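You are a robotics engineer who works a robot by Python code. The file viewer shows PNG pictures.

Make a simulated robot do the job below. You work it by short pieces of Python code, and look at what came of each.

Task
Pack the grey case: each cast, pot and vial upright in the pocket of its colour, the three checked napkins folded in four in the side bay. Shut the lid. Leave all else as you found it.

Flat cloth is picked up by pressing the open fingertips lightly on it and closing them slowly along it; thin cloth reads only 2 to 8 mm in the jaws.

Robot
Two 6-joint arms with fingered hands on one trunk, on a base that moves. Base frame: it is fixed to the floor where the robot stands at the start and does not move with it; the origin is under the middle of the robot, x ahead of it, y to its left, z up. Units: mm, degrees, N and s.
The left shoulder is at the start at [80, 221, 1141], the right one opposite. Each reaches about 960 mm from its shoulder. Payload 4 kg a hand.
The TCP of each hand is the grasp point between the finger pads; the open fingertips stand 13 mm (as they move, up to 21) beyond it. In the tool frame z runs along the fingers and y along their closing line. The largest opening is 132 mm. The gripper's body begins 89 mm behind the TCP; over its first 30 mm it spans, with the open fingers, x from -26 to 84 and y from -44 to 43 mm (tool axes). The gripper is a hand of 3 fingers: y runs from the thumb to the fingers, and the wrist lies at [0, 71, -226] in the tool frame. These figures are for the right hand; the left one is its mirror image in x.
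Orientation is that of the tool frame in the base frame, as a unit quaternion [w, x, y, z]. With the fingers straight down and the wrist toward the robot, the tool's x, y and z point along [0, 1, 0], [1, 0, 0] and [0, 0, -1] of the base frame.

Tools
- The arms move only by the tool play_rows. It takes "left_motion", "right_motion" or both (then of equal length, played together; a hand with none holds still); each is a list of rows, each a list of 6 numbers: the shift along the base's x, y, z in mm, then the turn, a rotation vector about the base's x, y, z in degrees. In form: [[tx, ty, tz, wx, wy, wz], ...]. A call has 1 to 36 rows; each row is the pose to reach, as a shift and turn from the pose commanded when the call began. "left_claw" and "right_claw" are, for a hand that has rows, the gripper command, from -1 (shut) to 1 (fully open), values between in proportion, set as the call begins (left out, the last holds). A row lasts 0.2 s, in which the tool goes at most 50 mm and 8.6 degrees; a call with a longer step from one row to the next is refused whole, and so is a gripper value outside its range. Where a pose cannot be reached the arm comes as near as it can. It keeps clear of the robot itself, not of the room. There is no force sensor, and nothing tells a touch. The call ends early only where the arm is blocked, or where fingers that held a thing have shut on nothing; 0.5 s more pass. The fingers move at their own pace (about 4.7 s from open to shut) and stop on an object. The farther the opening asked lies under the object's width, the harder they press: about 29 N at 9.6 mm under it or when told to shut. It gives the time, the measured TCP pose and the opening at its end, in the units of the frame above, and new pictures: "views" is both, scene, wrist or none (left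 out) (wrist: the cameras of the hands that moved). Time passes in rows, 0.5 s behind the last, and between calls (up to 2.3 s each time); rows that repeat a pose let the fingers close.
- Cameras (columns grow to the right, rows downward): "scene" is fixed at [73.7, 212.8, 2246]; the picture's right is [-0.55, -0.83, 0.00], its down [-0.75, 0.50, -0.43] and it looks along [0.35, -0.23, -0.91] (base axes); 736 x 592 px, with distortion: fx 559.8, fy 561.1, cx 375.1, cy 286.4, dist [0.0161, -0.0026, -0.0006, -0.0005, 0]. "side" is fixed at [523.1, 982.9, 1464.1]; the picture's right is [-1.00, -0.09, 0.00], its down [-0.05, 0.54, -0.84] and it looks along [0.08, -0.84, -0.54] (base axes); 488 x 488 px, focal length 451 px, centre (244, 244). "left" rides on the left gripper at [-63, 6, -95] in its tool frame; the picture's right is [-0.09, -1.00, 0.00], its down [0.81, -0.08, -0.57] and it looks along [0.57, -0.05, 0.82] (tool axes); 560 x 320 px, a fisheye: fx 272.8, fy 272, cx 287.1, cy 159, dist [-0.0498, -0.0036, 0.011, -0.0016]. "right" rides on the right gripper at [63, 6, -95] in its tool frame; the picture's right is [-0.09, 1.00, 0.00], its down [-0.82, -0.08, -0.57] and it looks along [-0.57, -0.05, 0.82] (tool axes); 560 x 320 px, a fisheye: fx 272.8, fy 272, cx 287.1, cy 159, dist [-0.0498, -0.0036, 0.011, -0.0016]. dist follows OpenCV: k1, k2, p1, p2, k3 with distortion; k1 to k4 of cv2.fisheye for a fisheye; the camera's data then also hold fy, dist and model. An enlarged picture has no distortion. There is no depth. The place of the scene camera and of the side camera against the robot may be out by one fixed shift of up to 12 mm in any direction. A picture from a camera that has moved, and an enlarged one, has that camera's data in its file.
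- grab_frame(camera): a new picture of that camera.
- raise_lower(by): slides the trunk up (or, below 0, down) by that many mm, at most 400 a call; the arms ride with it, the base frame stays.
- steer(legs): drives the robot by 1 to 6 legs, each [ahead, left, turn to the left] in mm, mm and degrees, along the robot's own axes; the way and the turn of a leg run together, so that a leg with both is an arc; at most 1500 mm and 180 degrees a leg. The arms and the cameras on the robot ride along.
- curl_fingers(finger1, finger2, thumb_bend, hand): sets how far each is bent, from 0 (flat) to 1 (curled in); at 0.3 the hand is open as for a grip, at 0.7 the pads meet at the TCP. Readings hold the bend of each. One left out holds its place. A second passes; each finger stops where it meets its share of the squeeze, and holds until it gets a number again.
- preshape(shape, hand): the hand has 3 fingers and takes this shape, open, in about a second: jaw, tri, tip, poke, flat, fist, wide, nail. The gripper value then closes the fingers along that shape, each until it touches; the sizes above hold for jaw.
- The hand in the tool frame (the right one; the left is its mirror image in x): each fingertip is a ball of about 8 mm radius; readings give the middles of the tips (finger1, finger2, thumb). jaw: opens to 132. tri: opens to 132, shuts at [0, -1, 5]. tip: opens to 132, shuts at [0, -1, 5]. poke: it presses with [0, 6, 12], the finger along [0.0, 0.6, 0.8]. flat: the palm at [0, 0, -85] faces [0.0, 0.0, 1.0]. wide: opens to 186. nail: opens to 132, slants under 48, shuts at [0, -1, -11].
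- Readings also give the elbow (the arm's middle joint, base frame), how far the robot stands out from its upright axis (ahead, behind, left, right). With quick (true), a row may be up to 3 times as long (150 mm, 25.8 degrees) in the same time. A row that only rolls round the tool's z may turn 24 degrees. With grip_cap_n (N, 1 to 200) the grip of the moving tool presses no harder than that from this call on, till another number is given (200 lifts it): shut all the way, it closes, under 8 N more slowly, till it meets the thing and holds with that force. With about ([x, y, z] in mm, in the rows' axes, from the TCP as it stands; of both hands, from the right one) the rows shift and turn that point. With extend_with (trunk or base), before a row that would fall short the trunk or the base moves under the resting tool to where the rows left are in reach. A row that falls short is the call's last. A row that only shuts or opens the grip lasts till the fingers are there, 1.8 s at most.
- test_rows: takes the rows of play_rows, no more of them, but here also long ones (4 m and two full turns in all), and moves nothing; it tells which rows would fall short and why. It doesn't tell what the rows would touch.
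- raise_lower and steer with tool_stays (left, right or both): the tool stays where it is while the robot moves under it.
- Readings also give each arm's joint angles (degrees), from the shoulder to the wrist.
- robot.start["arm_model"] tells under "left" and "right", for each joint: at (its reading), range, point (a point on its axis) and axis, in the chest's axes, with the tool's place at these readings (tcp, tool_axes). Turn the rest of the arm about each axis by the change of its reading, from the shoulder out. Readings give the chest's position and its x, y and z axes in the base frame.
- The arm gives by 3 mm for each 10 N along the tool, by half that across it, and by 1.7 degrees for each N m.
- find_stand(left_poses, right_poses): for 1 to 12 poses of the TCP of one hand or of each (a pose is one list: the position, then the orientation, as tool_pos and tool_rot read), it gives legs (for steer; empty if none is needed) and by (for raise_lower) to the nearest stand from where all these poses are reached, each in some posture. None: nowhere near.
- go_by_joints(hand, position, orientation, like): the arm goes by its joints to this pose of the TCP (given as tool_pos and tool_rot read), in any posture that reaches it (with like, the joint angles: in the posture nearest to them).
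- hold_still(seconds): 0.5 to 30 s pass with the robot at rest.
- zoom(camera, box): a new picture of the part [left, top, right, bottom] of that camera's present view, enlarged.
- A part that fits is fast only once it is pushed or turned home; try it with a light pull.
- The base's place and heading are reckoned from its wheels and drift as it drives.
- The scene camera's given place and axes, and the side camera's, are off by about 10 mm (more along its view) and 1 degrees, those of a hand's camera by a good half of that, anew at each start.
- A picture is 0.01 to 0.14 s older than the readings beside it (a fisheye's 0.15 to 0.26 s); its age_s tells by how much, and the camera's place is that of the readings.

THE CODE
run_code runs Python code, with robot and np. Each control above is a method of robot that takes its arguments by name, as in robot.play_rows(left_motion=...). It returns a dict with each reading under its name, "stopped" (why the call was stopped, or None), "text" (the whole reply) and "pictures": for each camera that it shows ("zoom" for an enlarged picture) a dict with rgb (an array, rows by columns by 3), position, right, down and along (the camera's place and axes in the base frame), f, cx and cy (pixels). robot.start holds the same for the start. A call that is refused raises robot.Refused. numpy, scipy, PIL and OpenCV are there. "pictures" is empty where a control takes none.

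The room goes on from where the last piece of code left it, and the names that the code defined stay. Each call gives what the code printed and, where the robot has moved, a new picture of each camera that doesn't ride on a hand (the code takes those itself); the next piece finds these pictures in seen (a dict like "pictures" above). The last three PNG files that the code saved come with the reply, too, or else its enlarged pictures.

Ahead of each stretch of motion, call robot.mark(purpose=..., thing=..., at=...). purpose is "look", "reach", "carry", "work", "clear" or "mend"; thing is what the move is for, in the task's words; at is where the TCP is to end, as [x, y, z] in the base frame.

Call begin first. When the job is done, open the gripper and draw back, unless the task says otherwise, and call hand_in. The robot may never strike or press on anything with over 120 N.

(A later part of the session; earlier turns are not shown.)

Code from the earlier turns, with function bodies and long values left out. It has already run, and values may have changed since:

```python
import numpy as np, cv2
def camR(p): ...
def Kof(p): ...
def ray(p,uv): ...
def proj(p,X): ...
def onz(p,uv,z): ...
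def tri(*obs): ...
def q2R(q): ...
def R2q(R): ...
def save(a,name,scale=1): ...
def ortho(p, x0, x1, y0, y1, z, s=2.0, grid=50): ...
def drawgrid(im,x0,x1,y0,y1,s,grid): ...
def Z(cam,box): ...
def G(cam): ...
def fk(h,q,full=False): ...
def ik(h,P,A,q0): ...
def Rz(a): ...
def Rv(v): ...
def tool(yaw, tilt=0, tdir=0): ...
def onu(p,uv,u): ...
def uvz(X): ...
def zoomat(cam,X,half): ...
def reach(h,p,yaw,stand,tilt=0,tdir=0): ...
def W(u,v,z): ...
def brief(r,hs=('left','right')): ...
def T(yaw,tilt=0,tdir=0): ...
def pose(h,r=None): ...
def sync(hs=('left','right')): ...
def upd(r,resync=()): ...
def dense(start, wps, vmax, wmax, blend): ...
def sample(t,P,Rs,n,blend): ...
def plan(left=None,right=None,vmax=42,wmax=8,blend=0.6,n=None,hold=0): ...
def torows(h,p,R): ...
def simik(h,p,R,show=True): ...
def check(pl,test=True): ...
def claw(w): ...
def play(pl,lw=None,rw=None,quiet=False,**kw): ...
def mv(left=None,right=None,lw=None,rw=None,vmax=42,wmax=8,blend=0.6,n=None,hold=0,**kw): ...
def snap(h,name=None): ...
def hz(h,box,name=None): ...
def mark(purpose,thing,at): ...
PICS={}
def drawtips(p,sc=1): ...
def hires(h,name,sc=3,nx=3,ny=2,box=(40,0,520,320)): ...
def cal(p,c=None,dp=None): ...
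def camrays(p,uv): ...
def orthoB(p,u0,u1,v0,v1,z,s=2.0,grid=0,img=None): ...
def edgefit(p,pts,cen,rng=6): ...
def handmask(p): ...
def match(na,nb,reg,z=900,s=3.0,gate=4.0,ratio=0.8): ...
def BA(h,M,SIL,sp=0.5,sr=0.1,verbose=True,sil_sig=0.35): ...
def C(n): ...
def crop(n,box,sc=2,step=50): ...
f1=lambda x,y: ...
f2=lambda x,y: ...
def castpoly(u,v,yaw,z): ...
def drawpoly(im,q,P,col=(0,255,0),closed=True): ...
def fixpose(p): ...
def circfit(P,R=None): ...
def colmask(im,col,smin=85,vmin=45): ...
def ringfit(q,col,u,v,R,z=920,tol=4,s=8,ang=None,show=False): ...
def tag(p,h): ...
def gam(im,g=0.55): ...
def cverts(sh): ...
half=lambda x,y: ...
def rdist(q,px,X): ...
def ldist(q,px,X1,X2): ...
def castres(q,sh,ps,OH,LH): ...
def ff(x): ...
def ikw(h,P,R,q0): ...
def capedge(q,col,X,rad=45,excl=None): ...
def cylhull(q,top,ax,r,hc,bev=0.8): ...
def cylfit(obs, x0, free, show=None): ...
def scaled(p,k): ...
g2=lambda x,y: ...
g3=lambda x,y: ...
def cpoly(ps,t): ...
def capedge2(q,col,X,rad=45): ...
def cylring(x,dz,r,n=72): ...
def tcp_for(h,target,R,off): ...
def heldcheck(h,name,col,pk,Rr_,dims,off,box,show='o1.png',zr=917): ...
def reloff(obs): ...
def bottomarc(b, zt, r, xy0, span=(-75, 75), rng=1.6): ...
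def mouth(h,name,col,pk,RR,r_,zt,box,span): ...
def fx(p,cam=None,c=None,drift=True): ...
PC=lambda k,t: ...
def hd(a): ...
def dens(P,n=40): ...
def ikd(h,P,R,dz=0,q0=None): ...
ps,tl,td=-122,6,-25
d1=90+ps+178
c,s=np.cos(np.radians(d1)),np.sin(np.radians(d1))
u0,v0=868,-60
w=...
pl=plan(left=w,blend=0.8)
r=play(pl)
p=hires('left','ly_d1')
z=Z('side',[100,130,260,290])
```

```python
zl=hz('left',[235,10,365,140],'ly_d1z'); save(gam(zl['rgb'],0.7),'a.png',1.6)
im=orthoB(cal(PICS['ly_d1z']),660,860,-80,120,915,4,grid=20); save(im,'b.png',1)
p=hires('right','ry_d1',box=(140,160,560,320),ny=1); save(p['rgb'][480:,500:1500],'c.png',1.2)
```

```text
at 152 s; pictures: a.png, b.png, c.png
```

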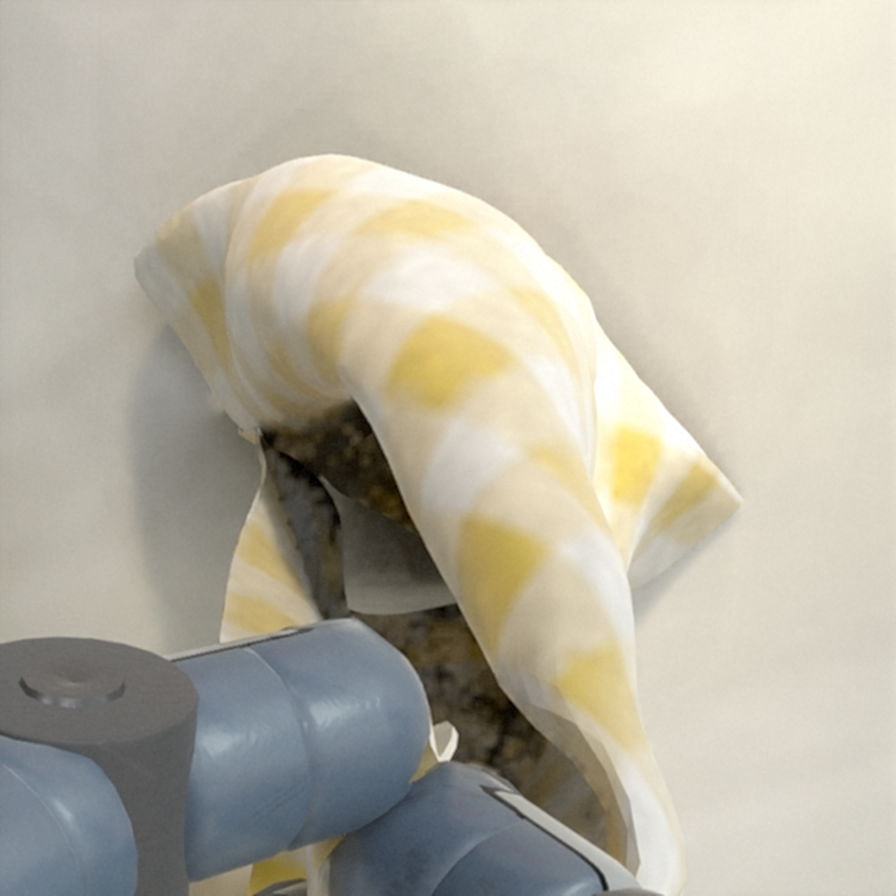

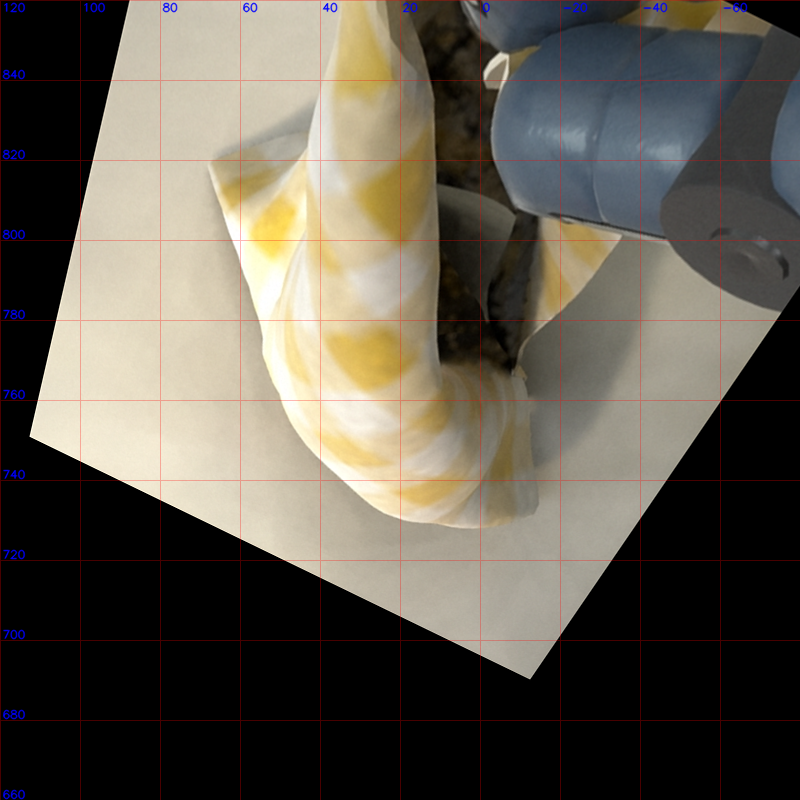

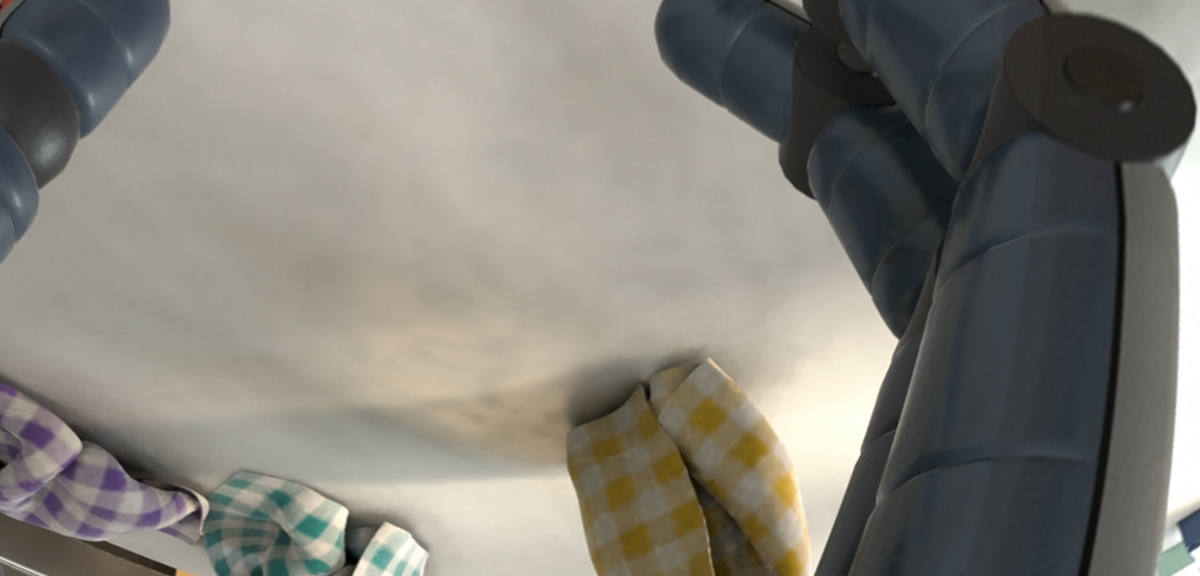

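```python
wl=[(W(765,85,1082),T(-135,4,-25),24),(W(790,145,1020),T(-152),24),(W(805,190,940),T(-168),24)]
wr=[(W(640,-262,1032),T(143),5),(W(745,-120,1020),T(160),32)]
pl=plan(left=wl,right=wr,blend=0.8); check(pl)
mark('work','yellow checked napkin',wl[-1][0])
r=play(pl,rw=30)
p=hires('right','ry_d2'); save(p['rgb'],'a.png',0.7)
p=hires('left','ly_d2'); save(p['rgb'],'c.png',0.7)
z=Z('side',[90,190,250,350]); save(z['rgb'],'b.png',1.6)
```

```text
left rows 11 maxerr 0 at 8 min [ -29.   18.    0.   85.  -42. -108. -159.] max [  -8.   28.    0.   99.  -13.  -66. -116.] end [  -8.   18.    0.   85.  -13.  -66. -159.]
right rows 11 maxerr 0 at 4 min [ -14.   -2.    0.  105.  -22.  -91. -153.] max [   6.   14.    0.  127.  -21.  -85. -151.] end [ -14.   14.    0.  105.  -21.  -85. -151.]
every row is in reach
left fingertips at the last pose, as now bent (base frame): [[753.0, 327.0, 935.0], [762.0, 305.0, 934.0], [766.0, 320.0, 936.0]]
right fingertips at the last pose, as now bent (base frame): [[714.0, -3.0, 1015.0], [719.0, 21.0, 1015.0], [792.0, -5.0, 1017.0]]
t 155.6 stopped None base [157.4, 41.5, 9.9] chest z 1466.7
  left uvz [803.9 191.4 940.2] yaw -168.0 tilt 0.3 w 0.0 q [  -8.   18.    0.   86.  -13.  -66. -160.]
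  right uvz [ 744.4 -121.1 1019.9] yaw 160.1 tilt 0.2 w 31.8 q [ -13.   13.    0.  106.  -21.  -85. -151.]
  off cmd left [-1.1  1.4  0.2] 0.26 deg
  off cmd right [-0.6 -1.1 -0.1] 0.25 deg
at 156 s; pictures: scene, side, a.png, c.png, b.png
```

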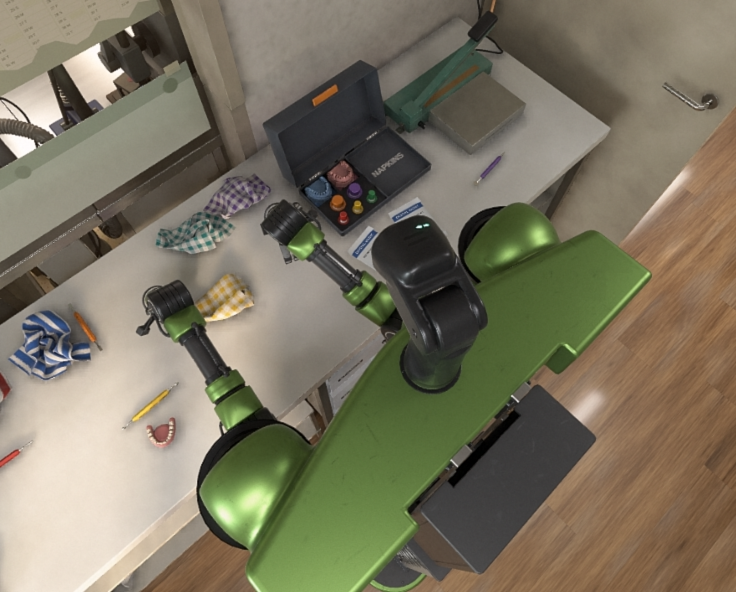

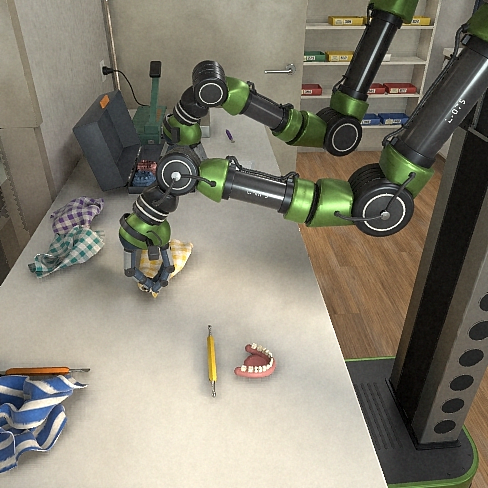

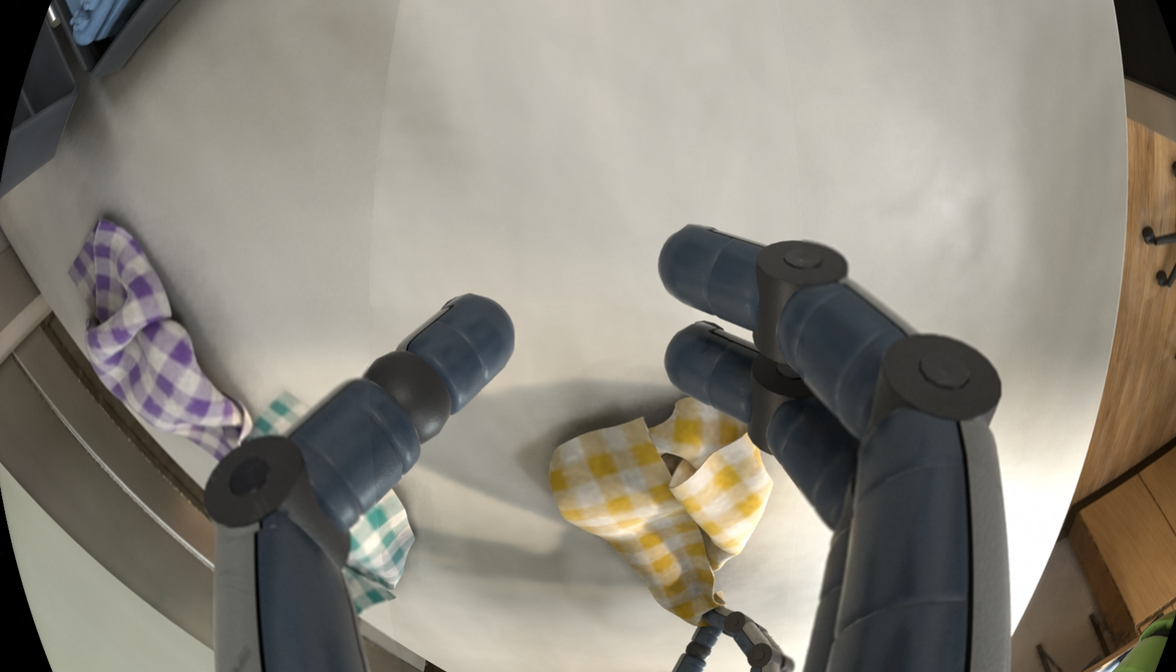

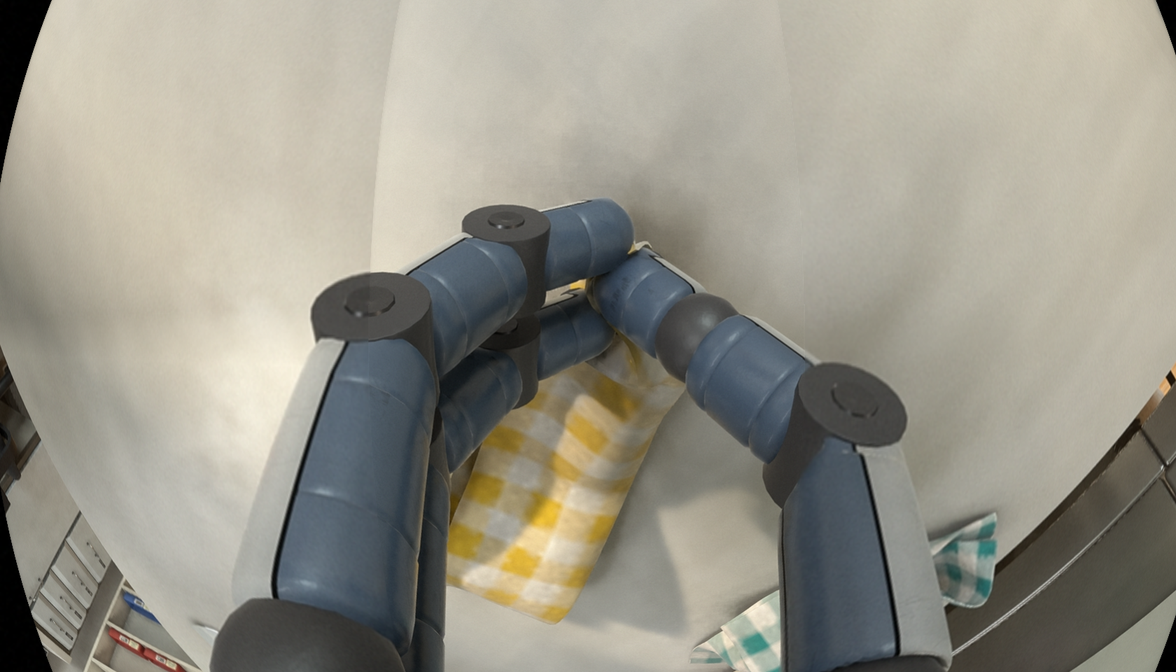

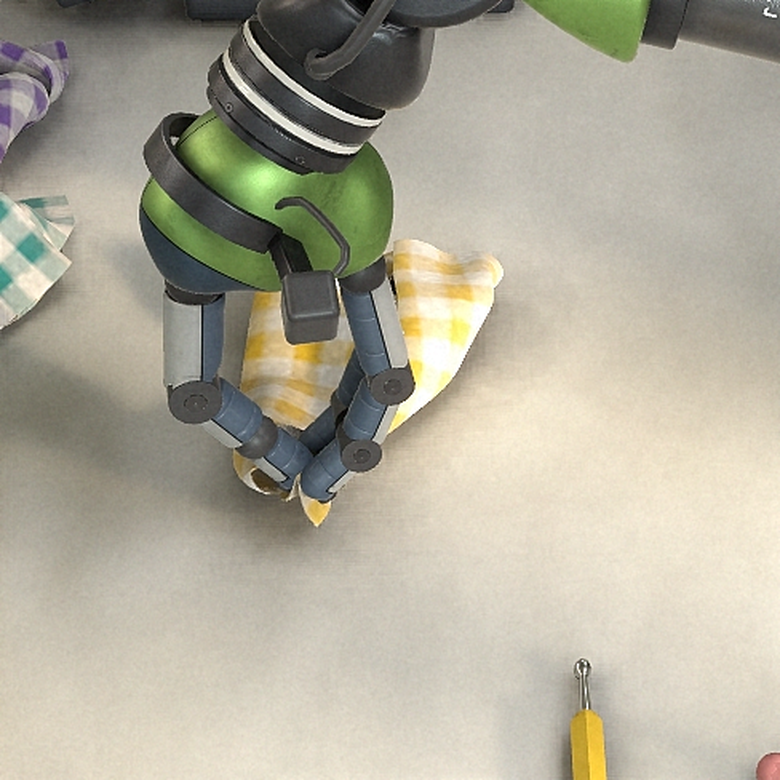

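```python
zr=hz('right',[250,175,380,305],'ry_d2z'); save(gam(zr['rgb'],0.8),'a.png',1.7)
zc=Z('scene',[180,255,275,335]); save(zc['rgb'],'b.png',1.3); print(zc['rgb'].shape)
```

```text
(589, 736, 3)
at 156 s; pictures: a.png, b.png
```

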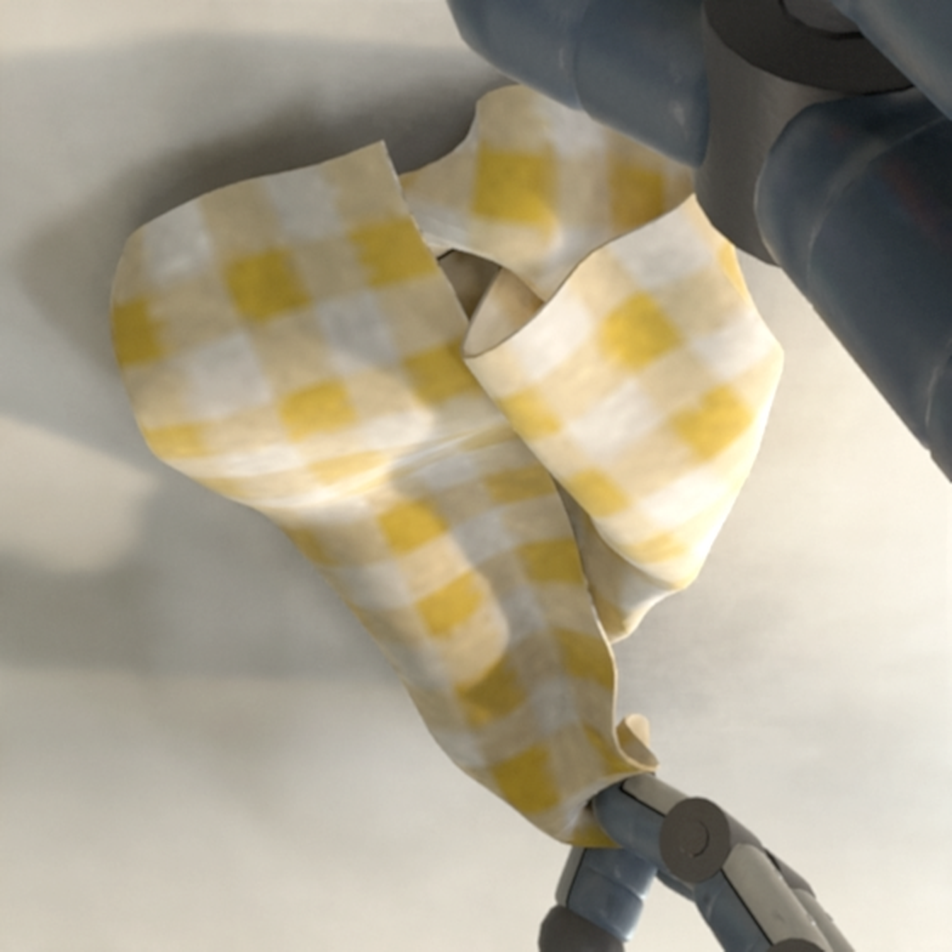

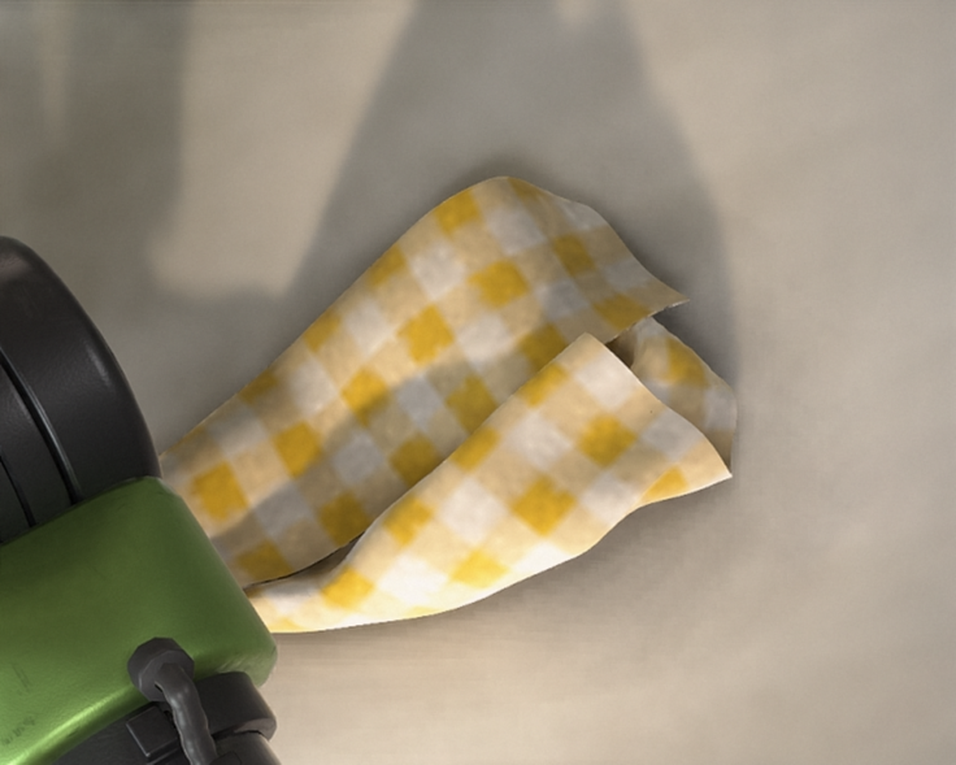

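```python
qr=cal(zr); qc=fx(zc,'scene')
pairs=dict(Y2=((384,142),(689,300)),sq_e1=((393,253),(625,310)),sq_21=((266,283),(571,254)),sq_e2=((447,372),(548,345)),sq_22=((318,407),(498,283)),sq_31=((135,330),(520,190)),sq_32=((172,438),(458,212)),bulgetop=((466,355),(587,335)),kink=((694,196),(731,477)),bsq=((640,331),(606,437)),lowsq=((513,182),(678,362)),edge_lower=((215,188),(598,213)))
for k,(a,b) in pairs.items():
    X,e=tri((qr,np.array(a)/1.7),(qc,np.array(b)/1.3)); print(k,uvz(X),np.round(e,1))
```

```text
Y2 [775.8  -5.5 916.5] [0.6 0.6]
sq_e1 [781.3  10.2 924.8] [0.9 0.9]
sq_21 [805.   10.2 922.5] [0.1 0.1]
sq_e2 [782.3  32.6 932.7] [0.2 0.2]
sq_22 [805.6  31.3 932.9] [0.1 0.1]
sq_31 [829.    8.9 924.6] [0.2 0.2]
sq_32 [830.3  26.4 933.9] [0.5 0.5]
bulgetop [775.5  23.9 937.7] [0.7 0.7]
kink [729.5  20.2 920.9] [5.4 5.4]
bsq [750.4  37.7 932.1] [0.1 0.1]
lowsq [760.1   8.5 920.5] [0.3 0.3]
edge_lower [810.7  -3.9 913.7] [3.4 3.4]
at 156 s; pictures: none, as the robot has not moved
```

```python
RY2=T(92,28,92)
wr=[(W(790,-62,975),T(108,21,92),30),(W(798,-24,934),RY2,16)]
pl=plan(right=wr,blend=0.7); check(pl)
mark('reach','yellow checked napkin, second corner',W(799,11,927.5))
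r=play(pl,rw=36)
print(r['right_fingertips']); P,R=pose('right'); print([uvz(P+R@np.array(t)).tolist() for t in r['right_fingertips']])
p=hires('right','ry_d3'); save(p['rgb'],'a.png',0.8)
zc=Z('side',[130,190,220,280]); save(zc['rgb'],'b.png',1.3)
```

```text
right rows 11 maxerr 0 at 10 min [ -14.   16.    0.   67.  -24. -100. -143.] max [-13.  30.   0. 102. -12. -87. -80.] end [-13.  30.   0.  67. -12. -99. -80.]
every row is in reach
right fingertips at the last pose, as now bent (base frame): [[774.0, 125.0, 941.0], [798.0, 130.0, 941.0], [795.0, 86.0, 920.0]]
t 158.3 stopped None base [157.4, 41.5, 9.9] chest z 1466.8
  right uvz [798.  -24.4 934.2] yaw 91.9 tilt 27.7 w 37.1 q [ -13.   30.    0.   67.  -12. -100.  -80.]
  off cmd right [ 0.  -0.4  0.2] 0.40 deg
[[12.4, 26.2, 4.3], [-12.3, 26.2, 5.3], [-0.1, -27.2, 4.2]]
[[784.7803789941166, 0.3555635426268262, 942.6310891754661], [809.4433202450997, 1.7100100291340248, 941.6336907767593], [798.8650206691057, -46.49070121351921, 917.8345098290274]]
at 158 s; pictures: scene, side, a.png, b.png
```

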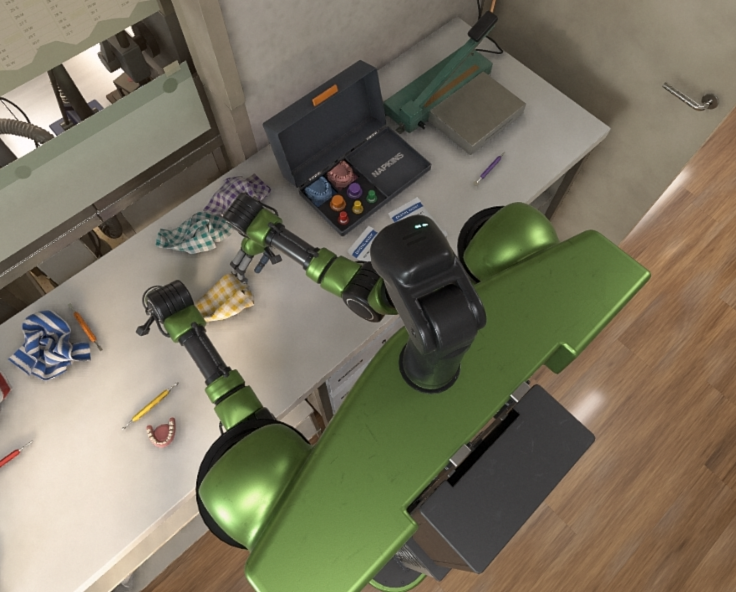

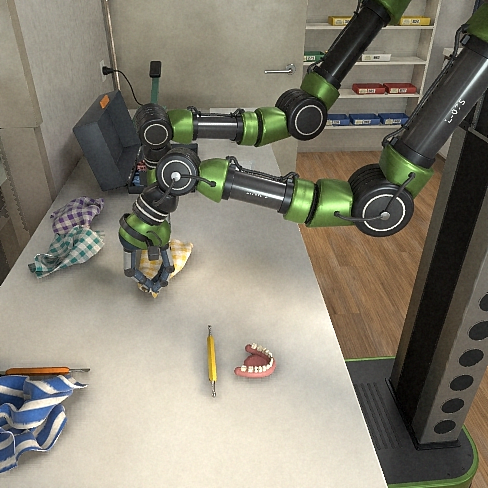

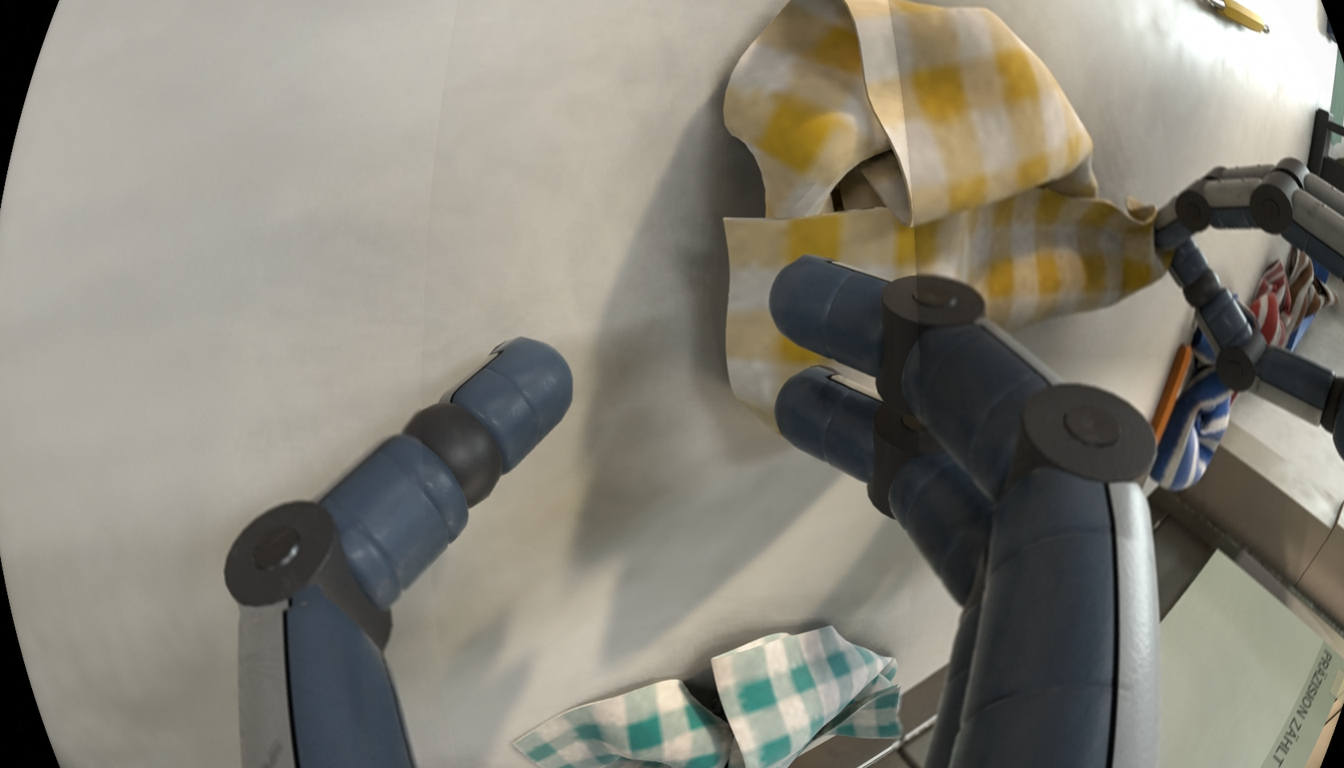

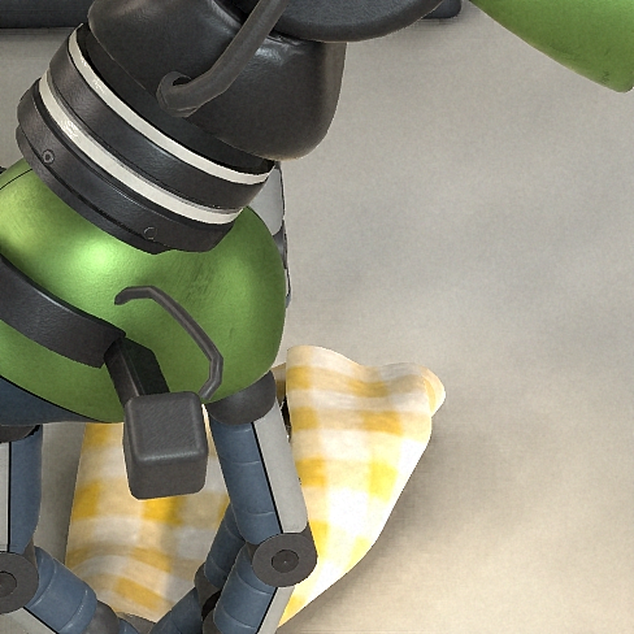

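```python
q3=cal(PICS['ry_d3'])
for k,a,b,c in [('Y2',(723,218),(384,142),(689,300)),('sq_e1',(815,237),(393,253),(625,310)),('bulgetop',(912,225),(466,355),(587,335))]:
    X,e=tri((q3,np.array(a)/0.8),(qr,np.array(b)/1.7)); X2,e2=tri((q3,np.array(a)/0.8),(qr,np.array(b)/1.7),(qc,np.array(c)/1.3)); print(k,uvz(X),np.round(e,1),uvz(X2),np.round(e2,1))
for pt in [(765,215),(760,170),(730,300),(728,380)]:
    print(pt,[np.round(uvz(onz(q3,np.array(pt)/0.8,z))).tolist() for z in (903,910,916)])
```

```text
Y2 [778.9   0.3 910.8] [0.7 0.7] [775.8  -5.  917.6] [1.7 1.  1.2]
sq_e1 [785.2  18.3 917.7] [0.4 0.4] [781.   10.5 926. ] [1.3 1.2 1.2]
bulgetop [775.7  22.1 940.9] [1.1 1.1] [775.8  24.  938.9] [1.8 0.7 1.5]
(765, 215) [[784.0, 16.0, 903.0], [781.0, 11.0, 910.0], [779.0, 7.0, 916.0]]
(760, 170) [[773.0, 15.0, 903.0], [771.0, 10.0, 910.0], [769.0, 7.0, 916.0]]
(730, 300) [[803.0, 6.0, 903.0], [799.0, 2.0, 910.0], [795.0, -2.0, 916.0]]
(728, 380) [[824.0, 4.0, 903.0], [819.0, 0.0, 910.0], [815.0, -3.0, 916.0]]
at 158 s; pictures: none, as the robot has not moved
```

```python
r=mv(right=[(W(798,-10,927.3),RY2,12),(W(798,9.5,927.3),RY2,10)],blend=0.5)
r=mv(right=[(W(798,9.5,927.3),RY2)],rw=0,n=1,hold=6,grip_cap_n=18)
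print(r['right_fingertips'])
p=hires('right','ry_d4'); save(p['rgb'],'a.png',0.8)
```

```text
t 159.7 stopped None base [157.4, 41.5, 9.9] chest z 1466.7
  right uvz [797.5   8.8 927.6] yaw 92.1 tilt 27.7 w 37.1 q [-16.  32.   0.  63. -12. -98. -76.]
  off cmd right [-0.5 -0.7  0.3] 0.42 deg
t 163.5 stopped None base [157.4, 41.5, 9.9] chest z 1466.7
  right uvz [797.5   8.6 927.6] yaw 91.9 tilt 27.7 w 0.0 q [-16.  32.   0.  63. -12. -98. -76.]
  off cmd right [-0.5 -0.9  0.3] 0.40 deg
[[11.6, 0.9, 4.5], [-12.8, 2.4, 4.2], [0.0, -1.3, 2.7]]
at 167 s; pictures: scene, side, a.png
```

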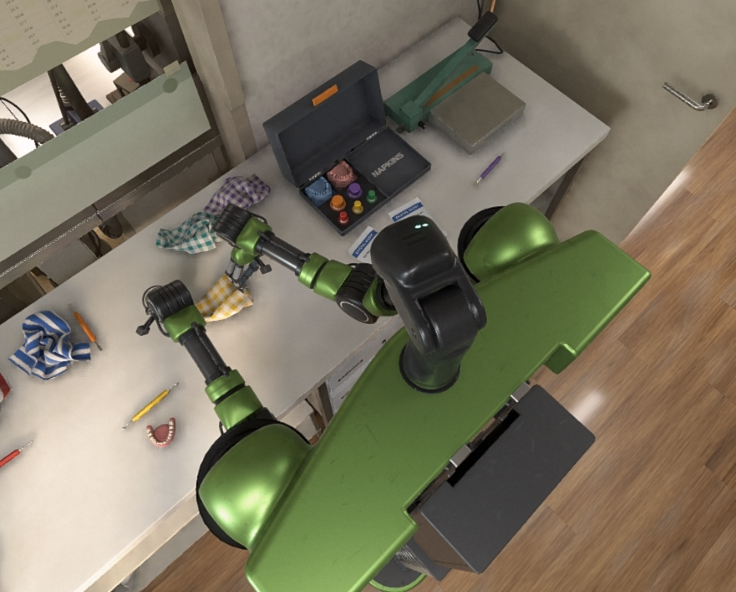

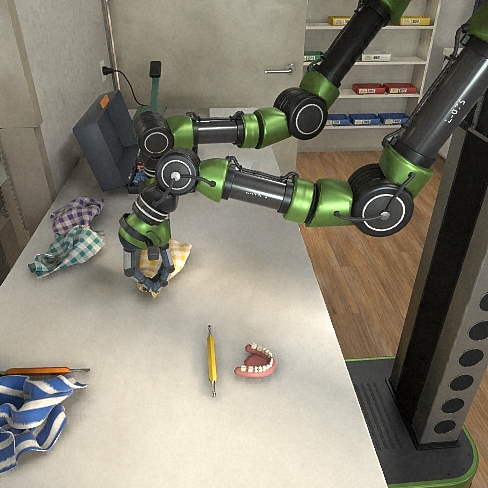

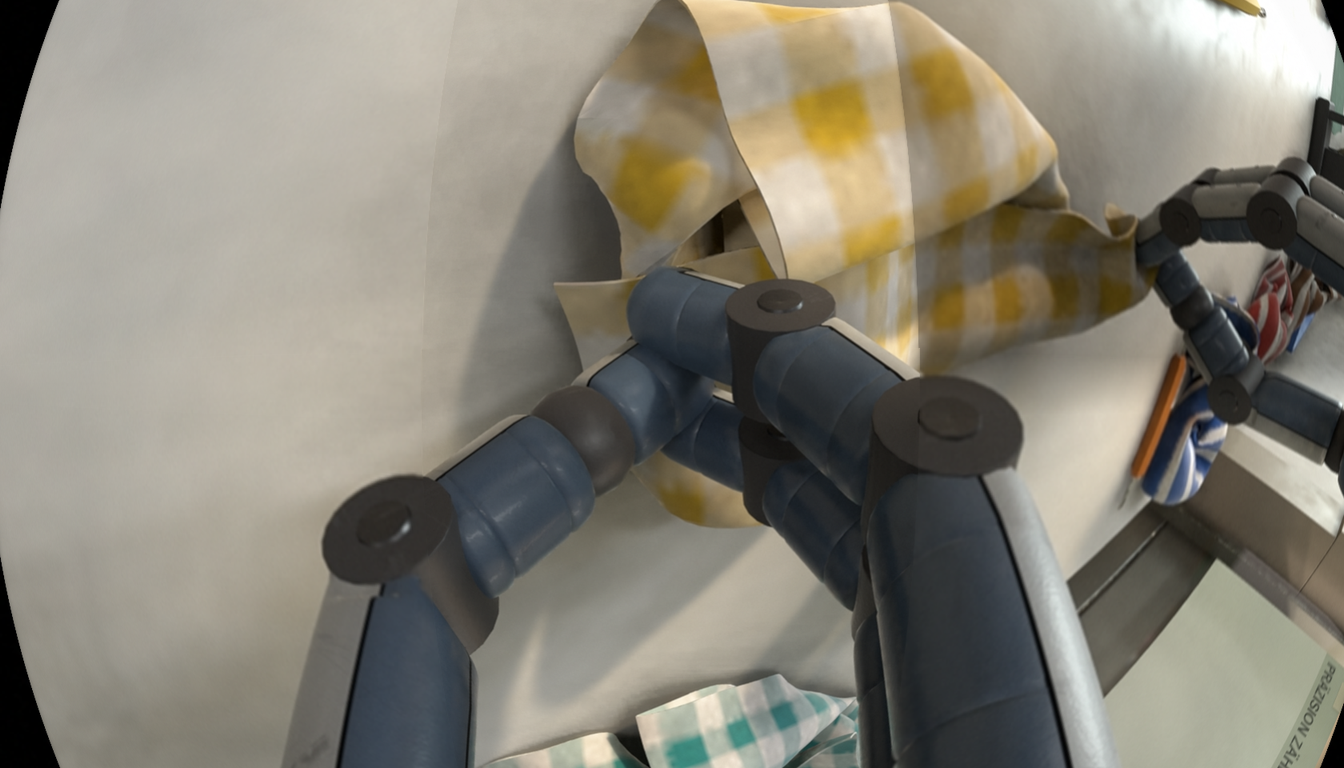

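```python
zr4=hz('right',[200,40,350,190],'ry_d4z'); save(gam(zr4['rgb'],0.75),'a.png',1.6)
zc=Z('scene',[205,255,275,315]); save(zc['rgb'],'b.png',1.2)
```

```text
at 169 s; pictures: a.png, b.png
```

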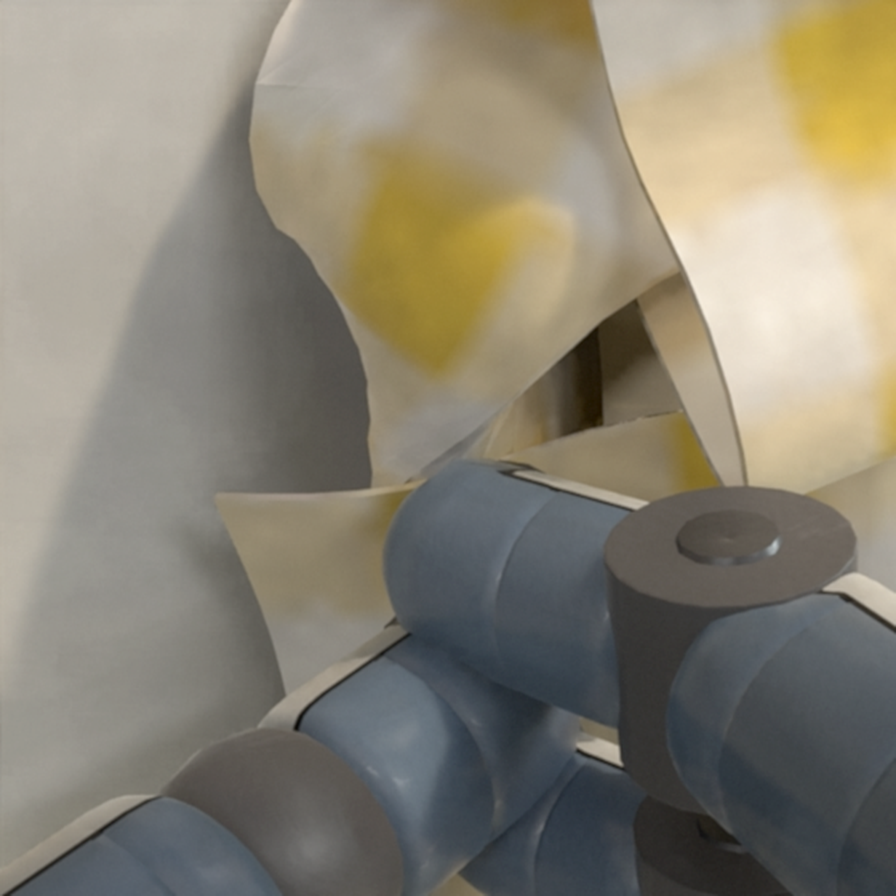

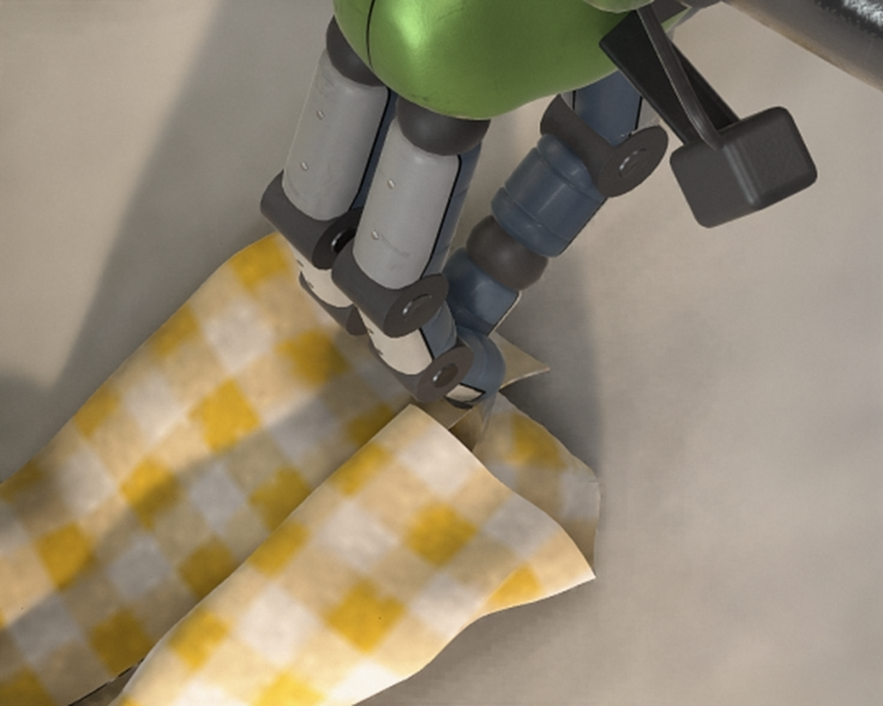

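```python
RY2=T(93,0,0); RL=T(-168,22,-90)
wr=[(W(798,8,946),T(92,18,92),10),(W(800,17,950),RY2,10)]
wl=[(W(803,178,940),RL,8)]
pl=plan(left=wl,right=wr,blend=0.6,hold=1); check(pl)
mark('mend','yellow checked napkin, second corner',W(800,17,913))
r=play(pl,rw=26)
P,R=pose('right'); print([np.round(uvz(P+R@np.array(t))).tolist() for t in r['right_fingertips']])
p=hires('right','ry_d5'); save(p['rgb'],'a.png',0.8)
zc=Z('scene',[195,255,275,325]); save(zc['rgb'],'b.png',1.0)
```

```text
left rows 6 maxerr 0 at 4 min [  -6.   17.    0.   85.   -9.  -65. -163.] max [   1.   18.    0.   86.   11.  -63. -160.] end [   1.   17.    0.   85.   11.  -63. -163.]
right rows 6 maxerr 0 at 2 min [ -27.   33.    0.   49.  -37. -106.  -76.] max [ -18.   41.    0.   63.  -16. -100.  -71.] end [ -27.   41.    0.   49.  -37. -106.  -71.]
every row is in reach
left fingertips at the last pose, as now bent (base frame): [[754.0, 313.0, 932.0], [762.0, 292.0, 940.0], [767.0, 306.0, 936.0]]
right fingertips at the last pose, as now bent (base frame): [[774.0, 144.0, 946.0], [797.0, 151.0, 946.0], [786.0, 145.0, 948.0]]
t 173.6 stopped None base [157.4, 41.5, 9.9] chest z 1466.8
  left uvz [802.6 179.8 940.3] yaw -168.9 tilt 22.2 w 0.0 q [   1.   17.    0.   86.   12.  -64. -163.]
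  right uvz [799.9  17.2 950.4] yaw 93.1 tilt 0.4 w 25.8 q [ -28.   41.    0.   50.  -38. -107.  -71.]
  off cmd left [-0.4  1.8  0.3] 0.20 deg
  off cmd right [-0.1  0.2  0.4] 0.42 deg
[[786.0, 37.0, 944.0], [812.0, 39.0, 946.0], [802.0, -5.0, 947.0]]
at 174 s; pictures: scene, side, a.png, b.png
```

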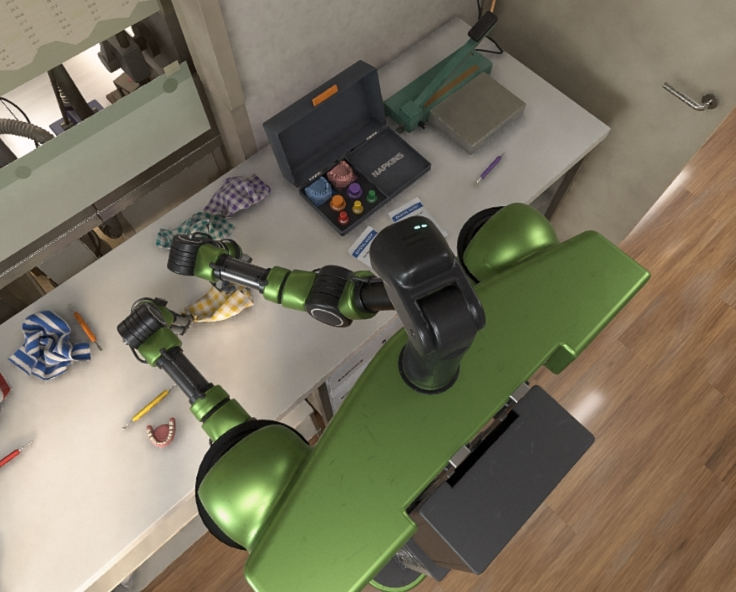

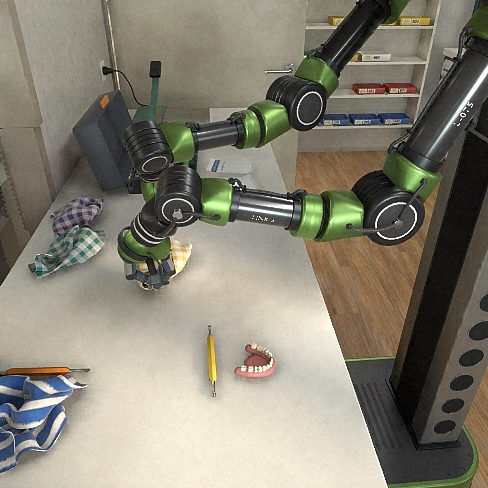

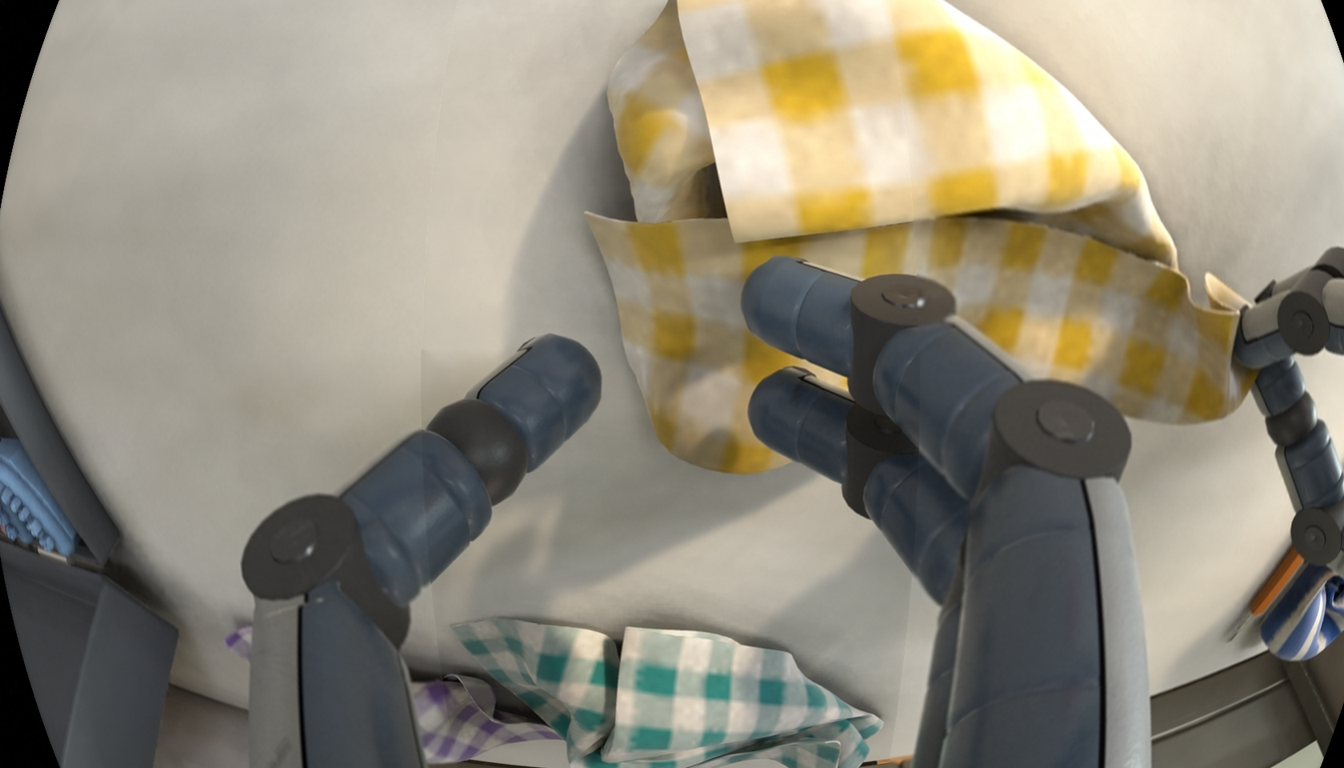

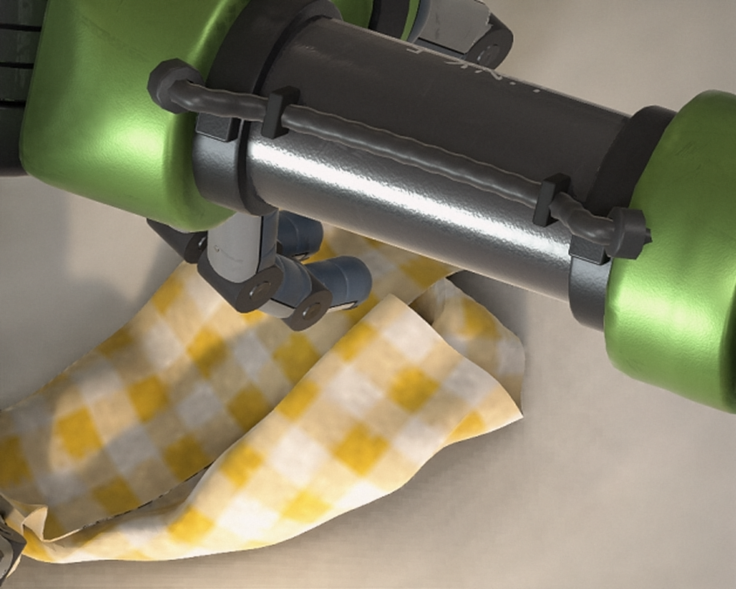

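```python
q5=cal(PICS['ry_d5'])
for pt in [(585,211),(612,280),(627,350),(660,440),(735,242),(637,215)]:
    print(pt,[np.round(uvz(onz(q5,np.array(pt)/0.8,z))).tolist() for z in (902,908,916,938)])
im=orthoB(q5,740,860,-40,80,905,7,grid=10); save(im,'a.png',1)
```

```text
(585, 211) [[784.0, -3.0, 902.0], [782.0, -2.0, 908.0], [779.0, -0.0, 916.0], [772.0, 4.0, 938.0]]
(612, 280) [[802.0, 2.0, 902.0], [799.0, 3.0, 908.0], [795.0, 4.0, 916.0], [785.0, 7.0, 938.0]]
(627, 350) [[822.0, 3.0, 902.0], [818.0, 4.0, 908.0], [813.0, 5.0, 916.0], [800.0, 8.0, 938.0]]
(660, 440) [[852.0, 9.0, 902.0], [847.0, 10.0, 908.0], [840.0, 11.0, 916.0], [822.0, 13.0, 938.0]]
(735, 242) [[794.0, 31.0, 902.0], [791.0, 31.0, 908.0], [788.0, 30.0, 916.0], [779.0, 29.0, 938.0]]
(637, 215) [[786.0, 9.0, 902.0], [784.0, 10.0, 908.0], [781.0, 10.0, 916.0], [773.0, 13.0, 938.0]]
at 174 s; pictures: a.png
```

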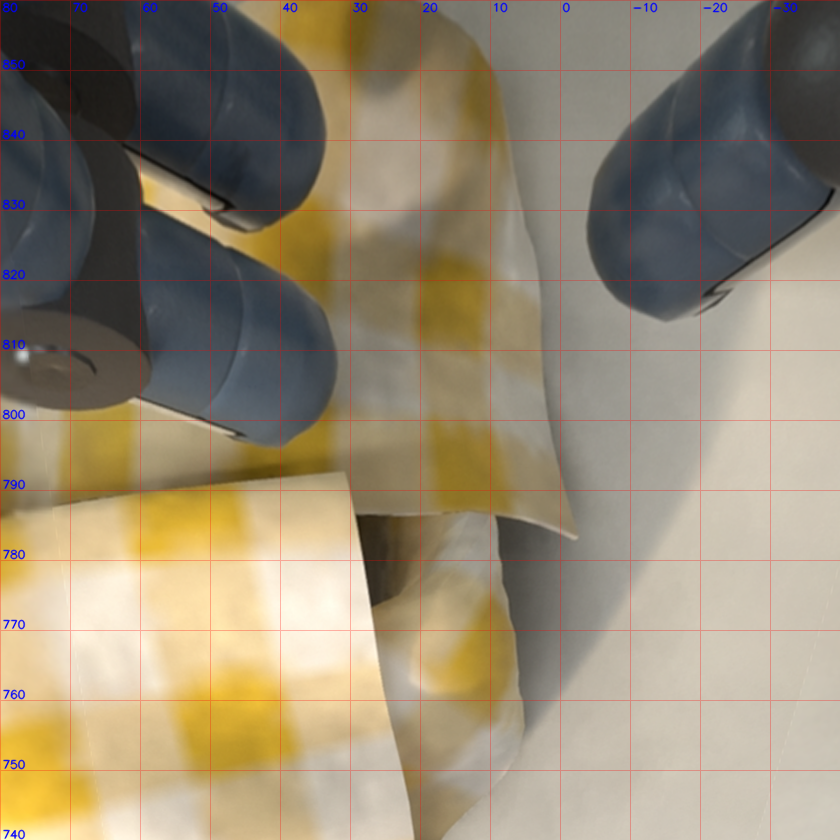

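```python
r=mv(right=[(W(803,17,930),RY2,12),(W(803,17,913.5),RY2,6)],blend=0.5)
P,R=pose('right'); print([np.round(uvz(P+R@np.array(t)),1).tolist() for t in r['right_fingertips']])
p=hires('right','ry_d6'); save(p['rgb'],'a.png',0.8)
```

```text
t 175.1 stopped None base [157.4, 41.5, 9.9] chest z 1466.9
  right uvz [802.9  17.  916.5] yaw 93.2 tilt 0.2 w 26.2 q [ -27.   44.    0.   40.  -36. -100.  -66.]
  off cmd right [-0.1 -0.   3. ] 0.23 deg
[[789.9, 36.3, 910.9], [813.9, 37.3, 911.6], [804.6, -4.8, 912.5]]
at 175 s; pictures: scene, side, a.png
```

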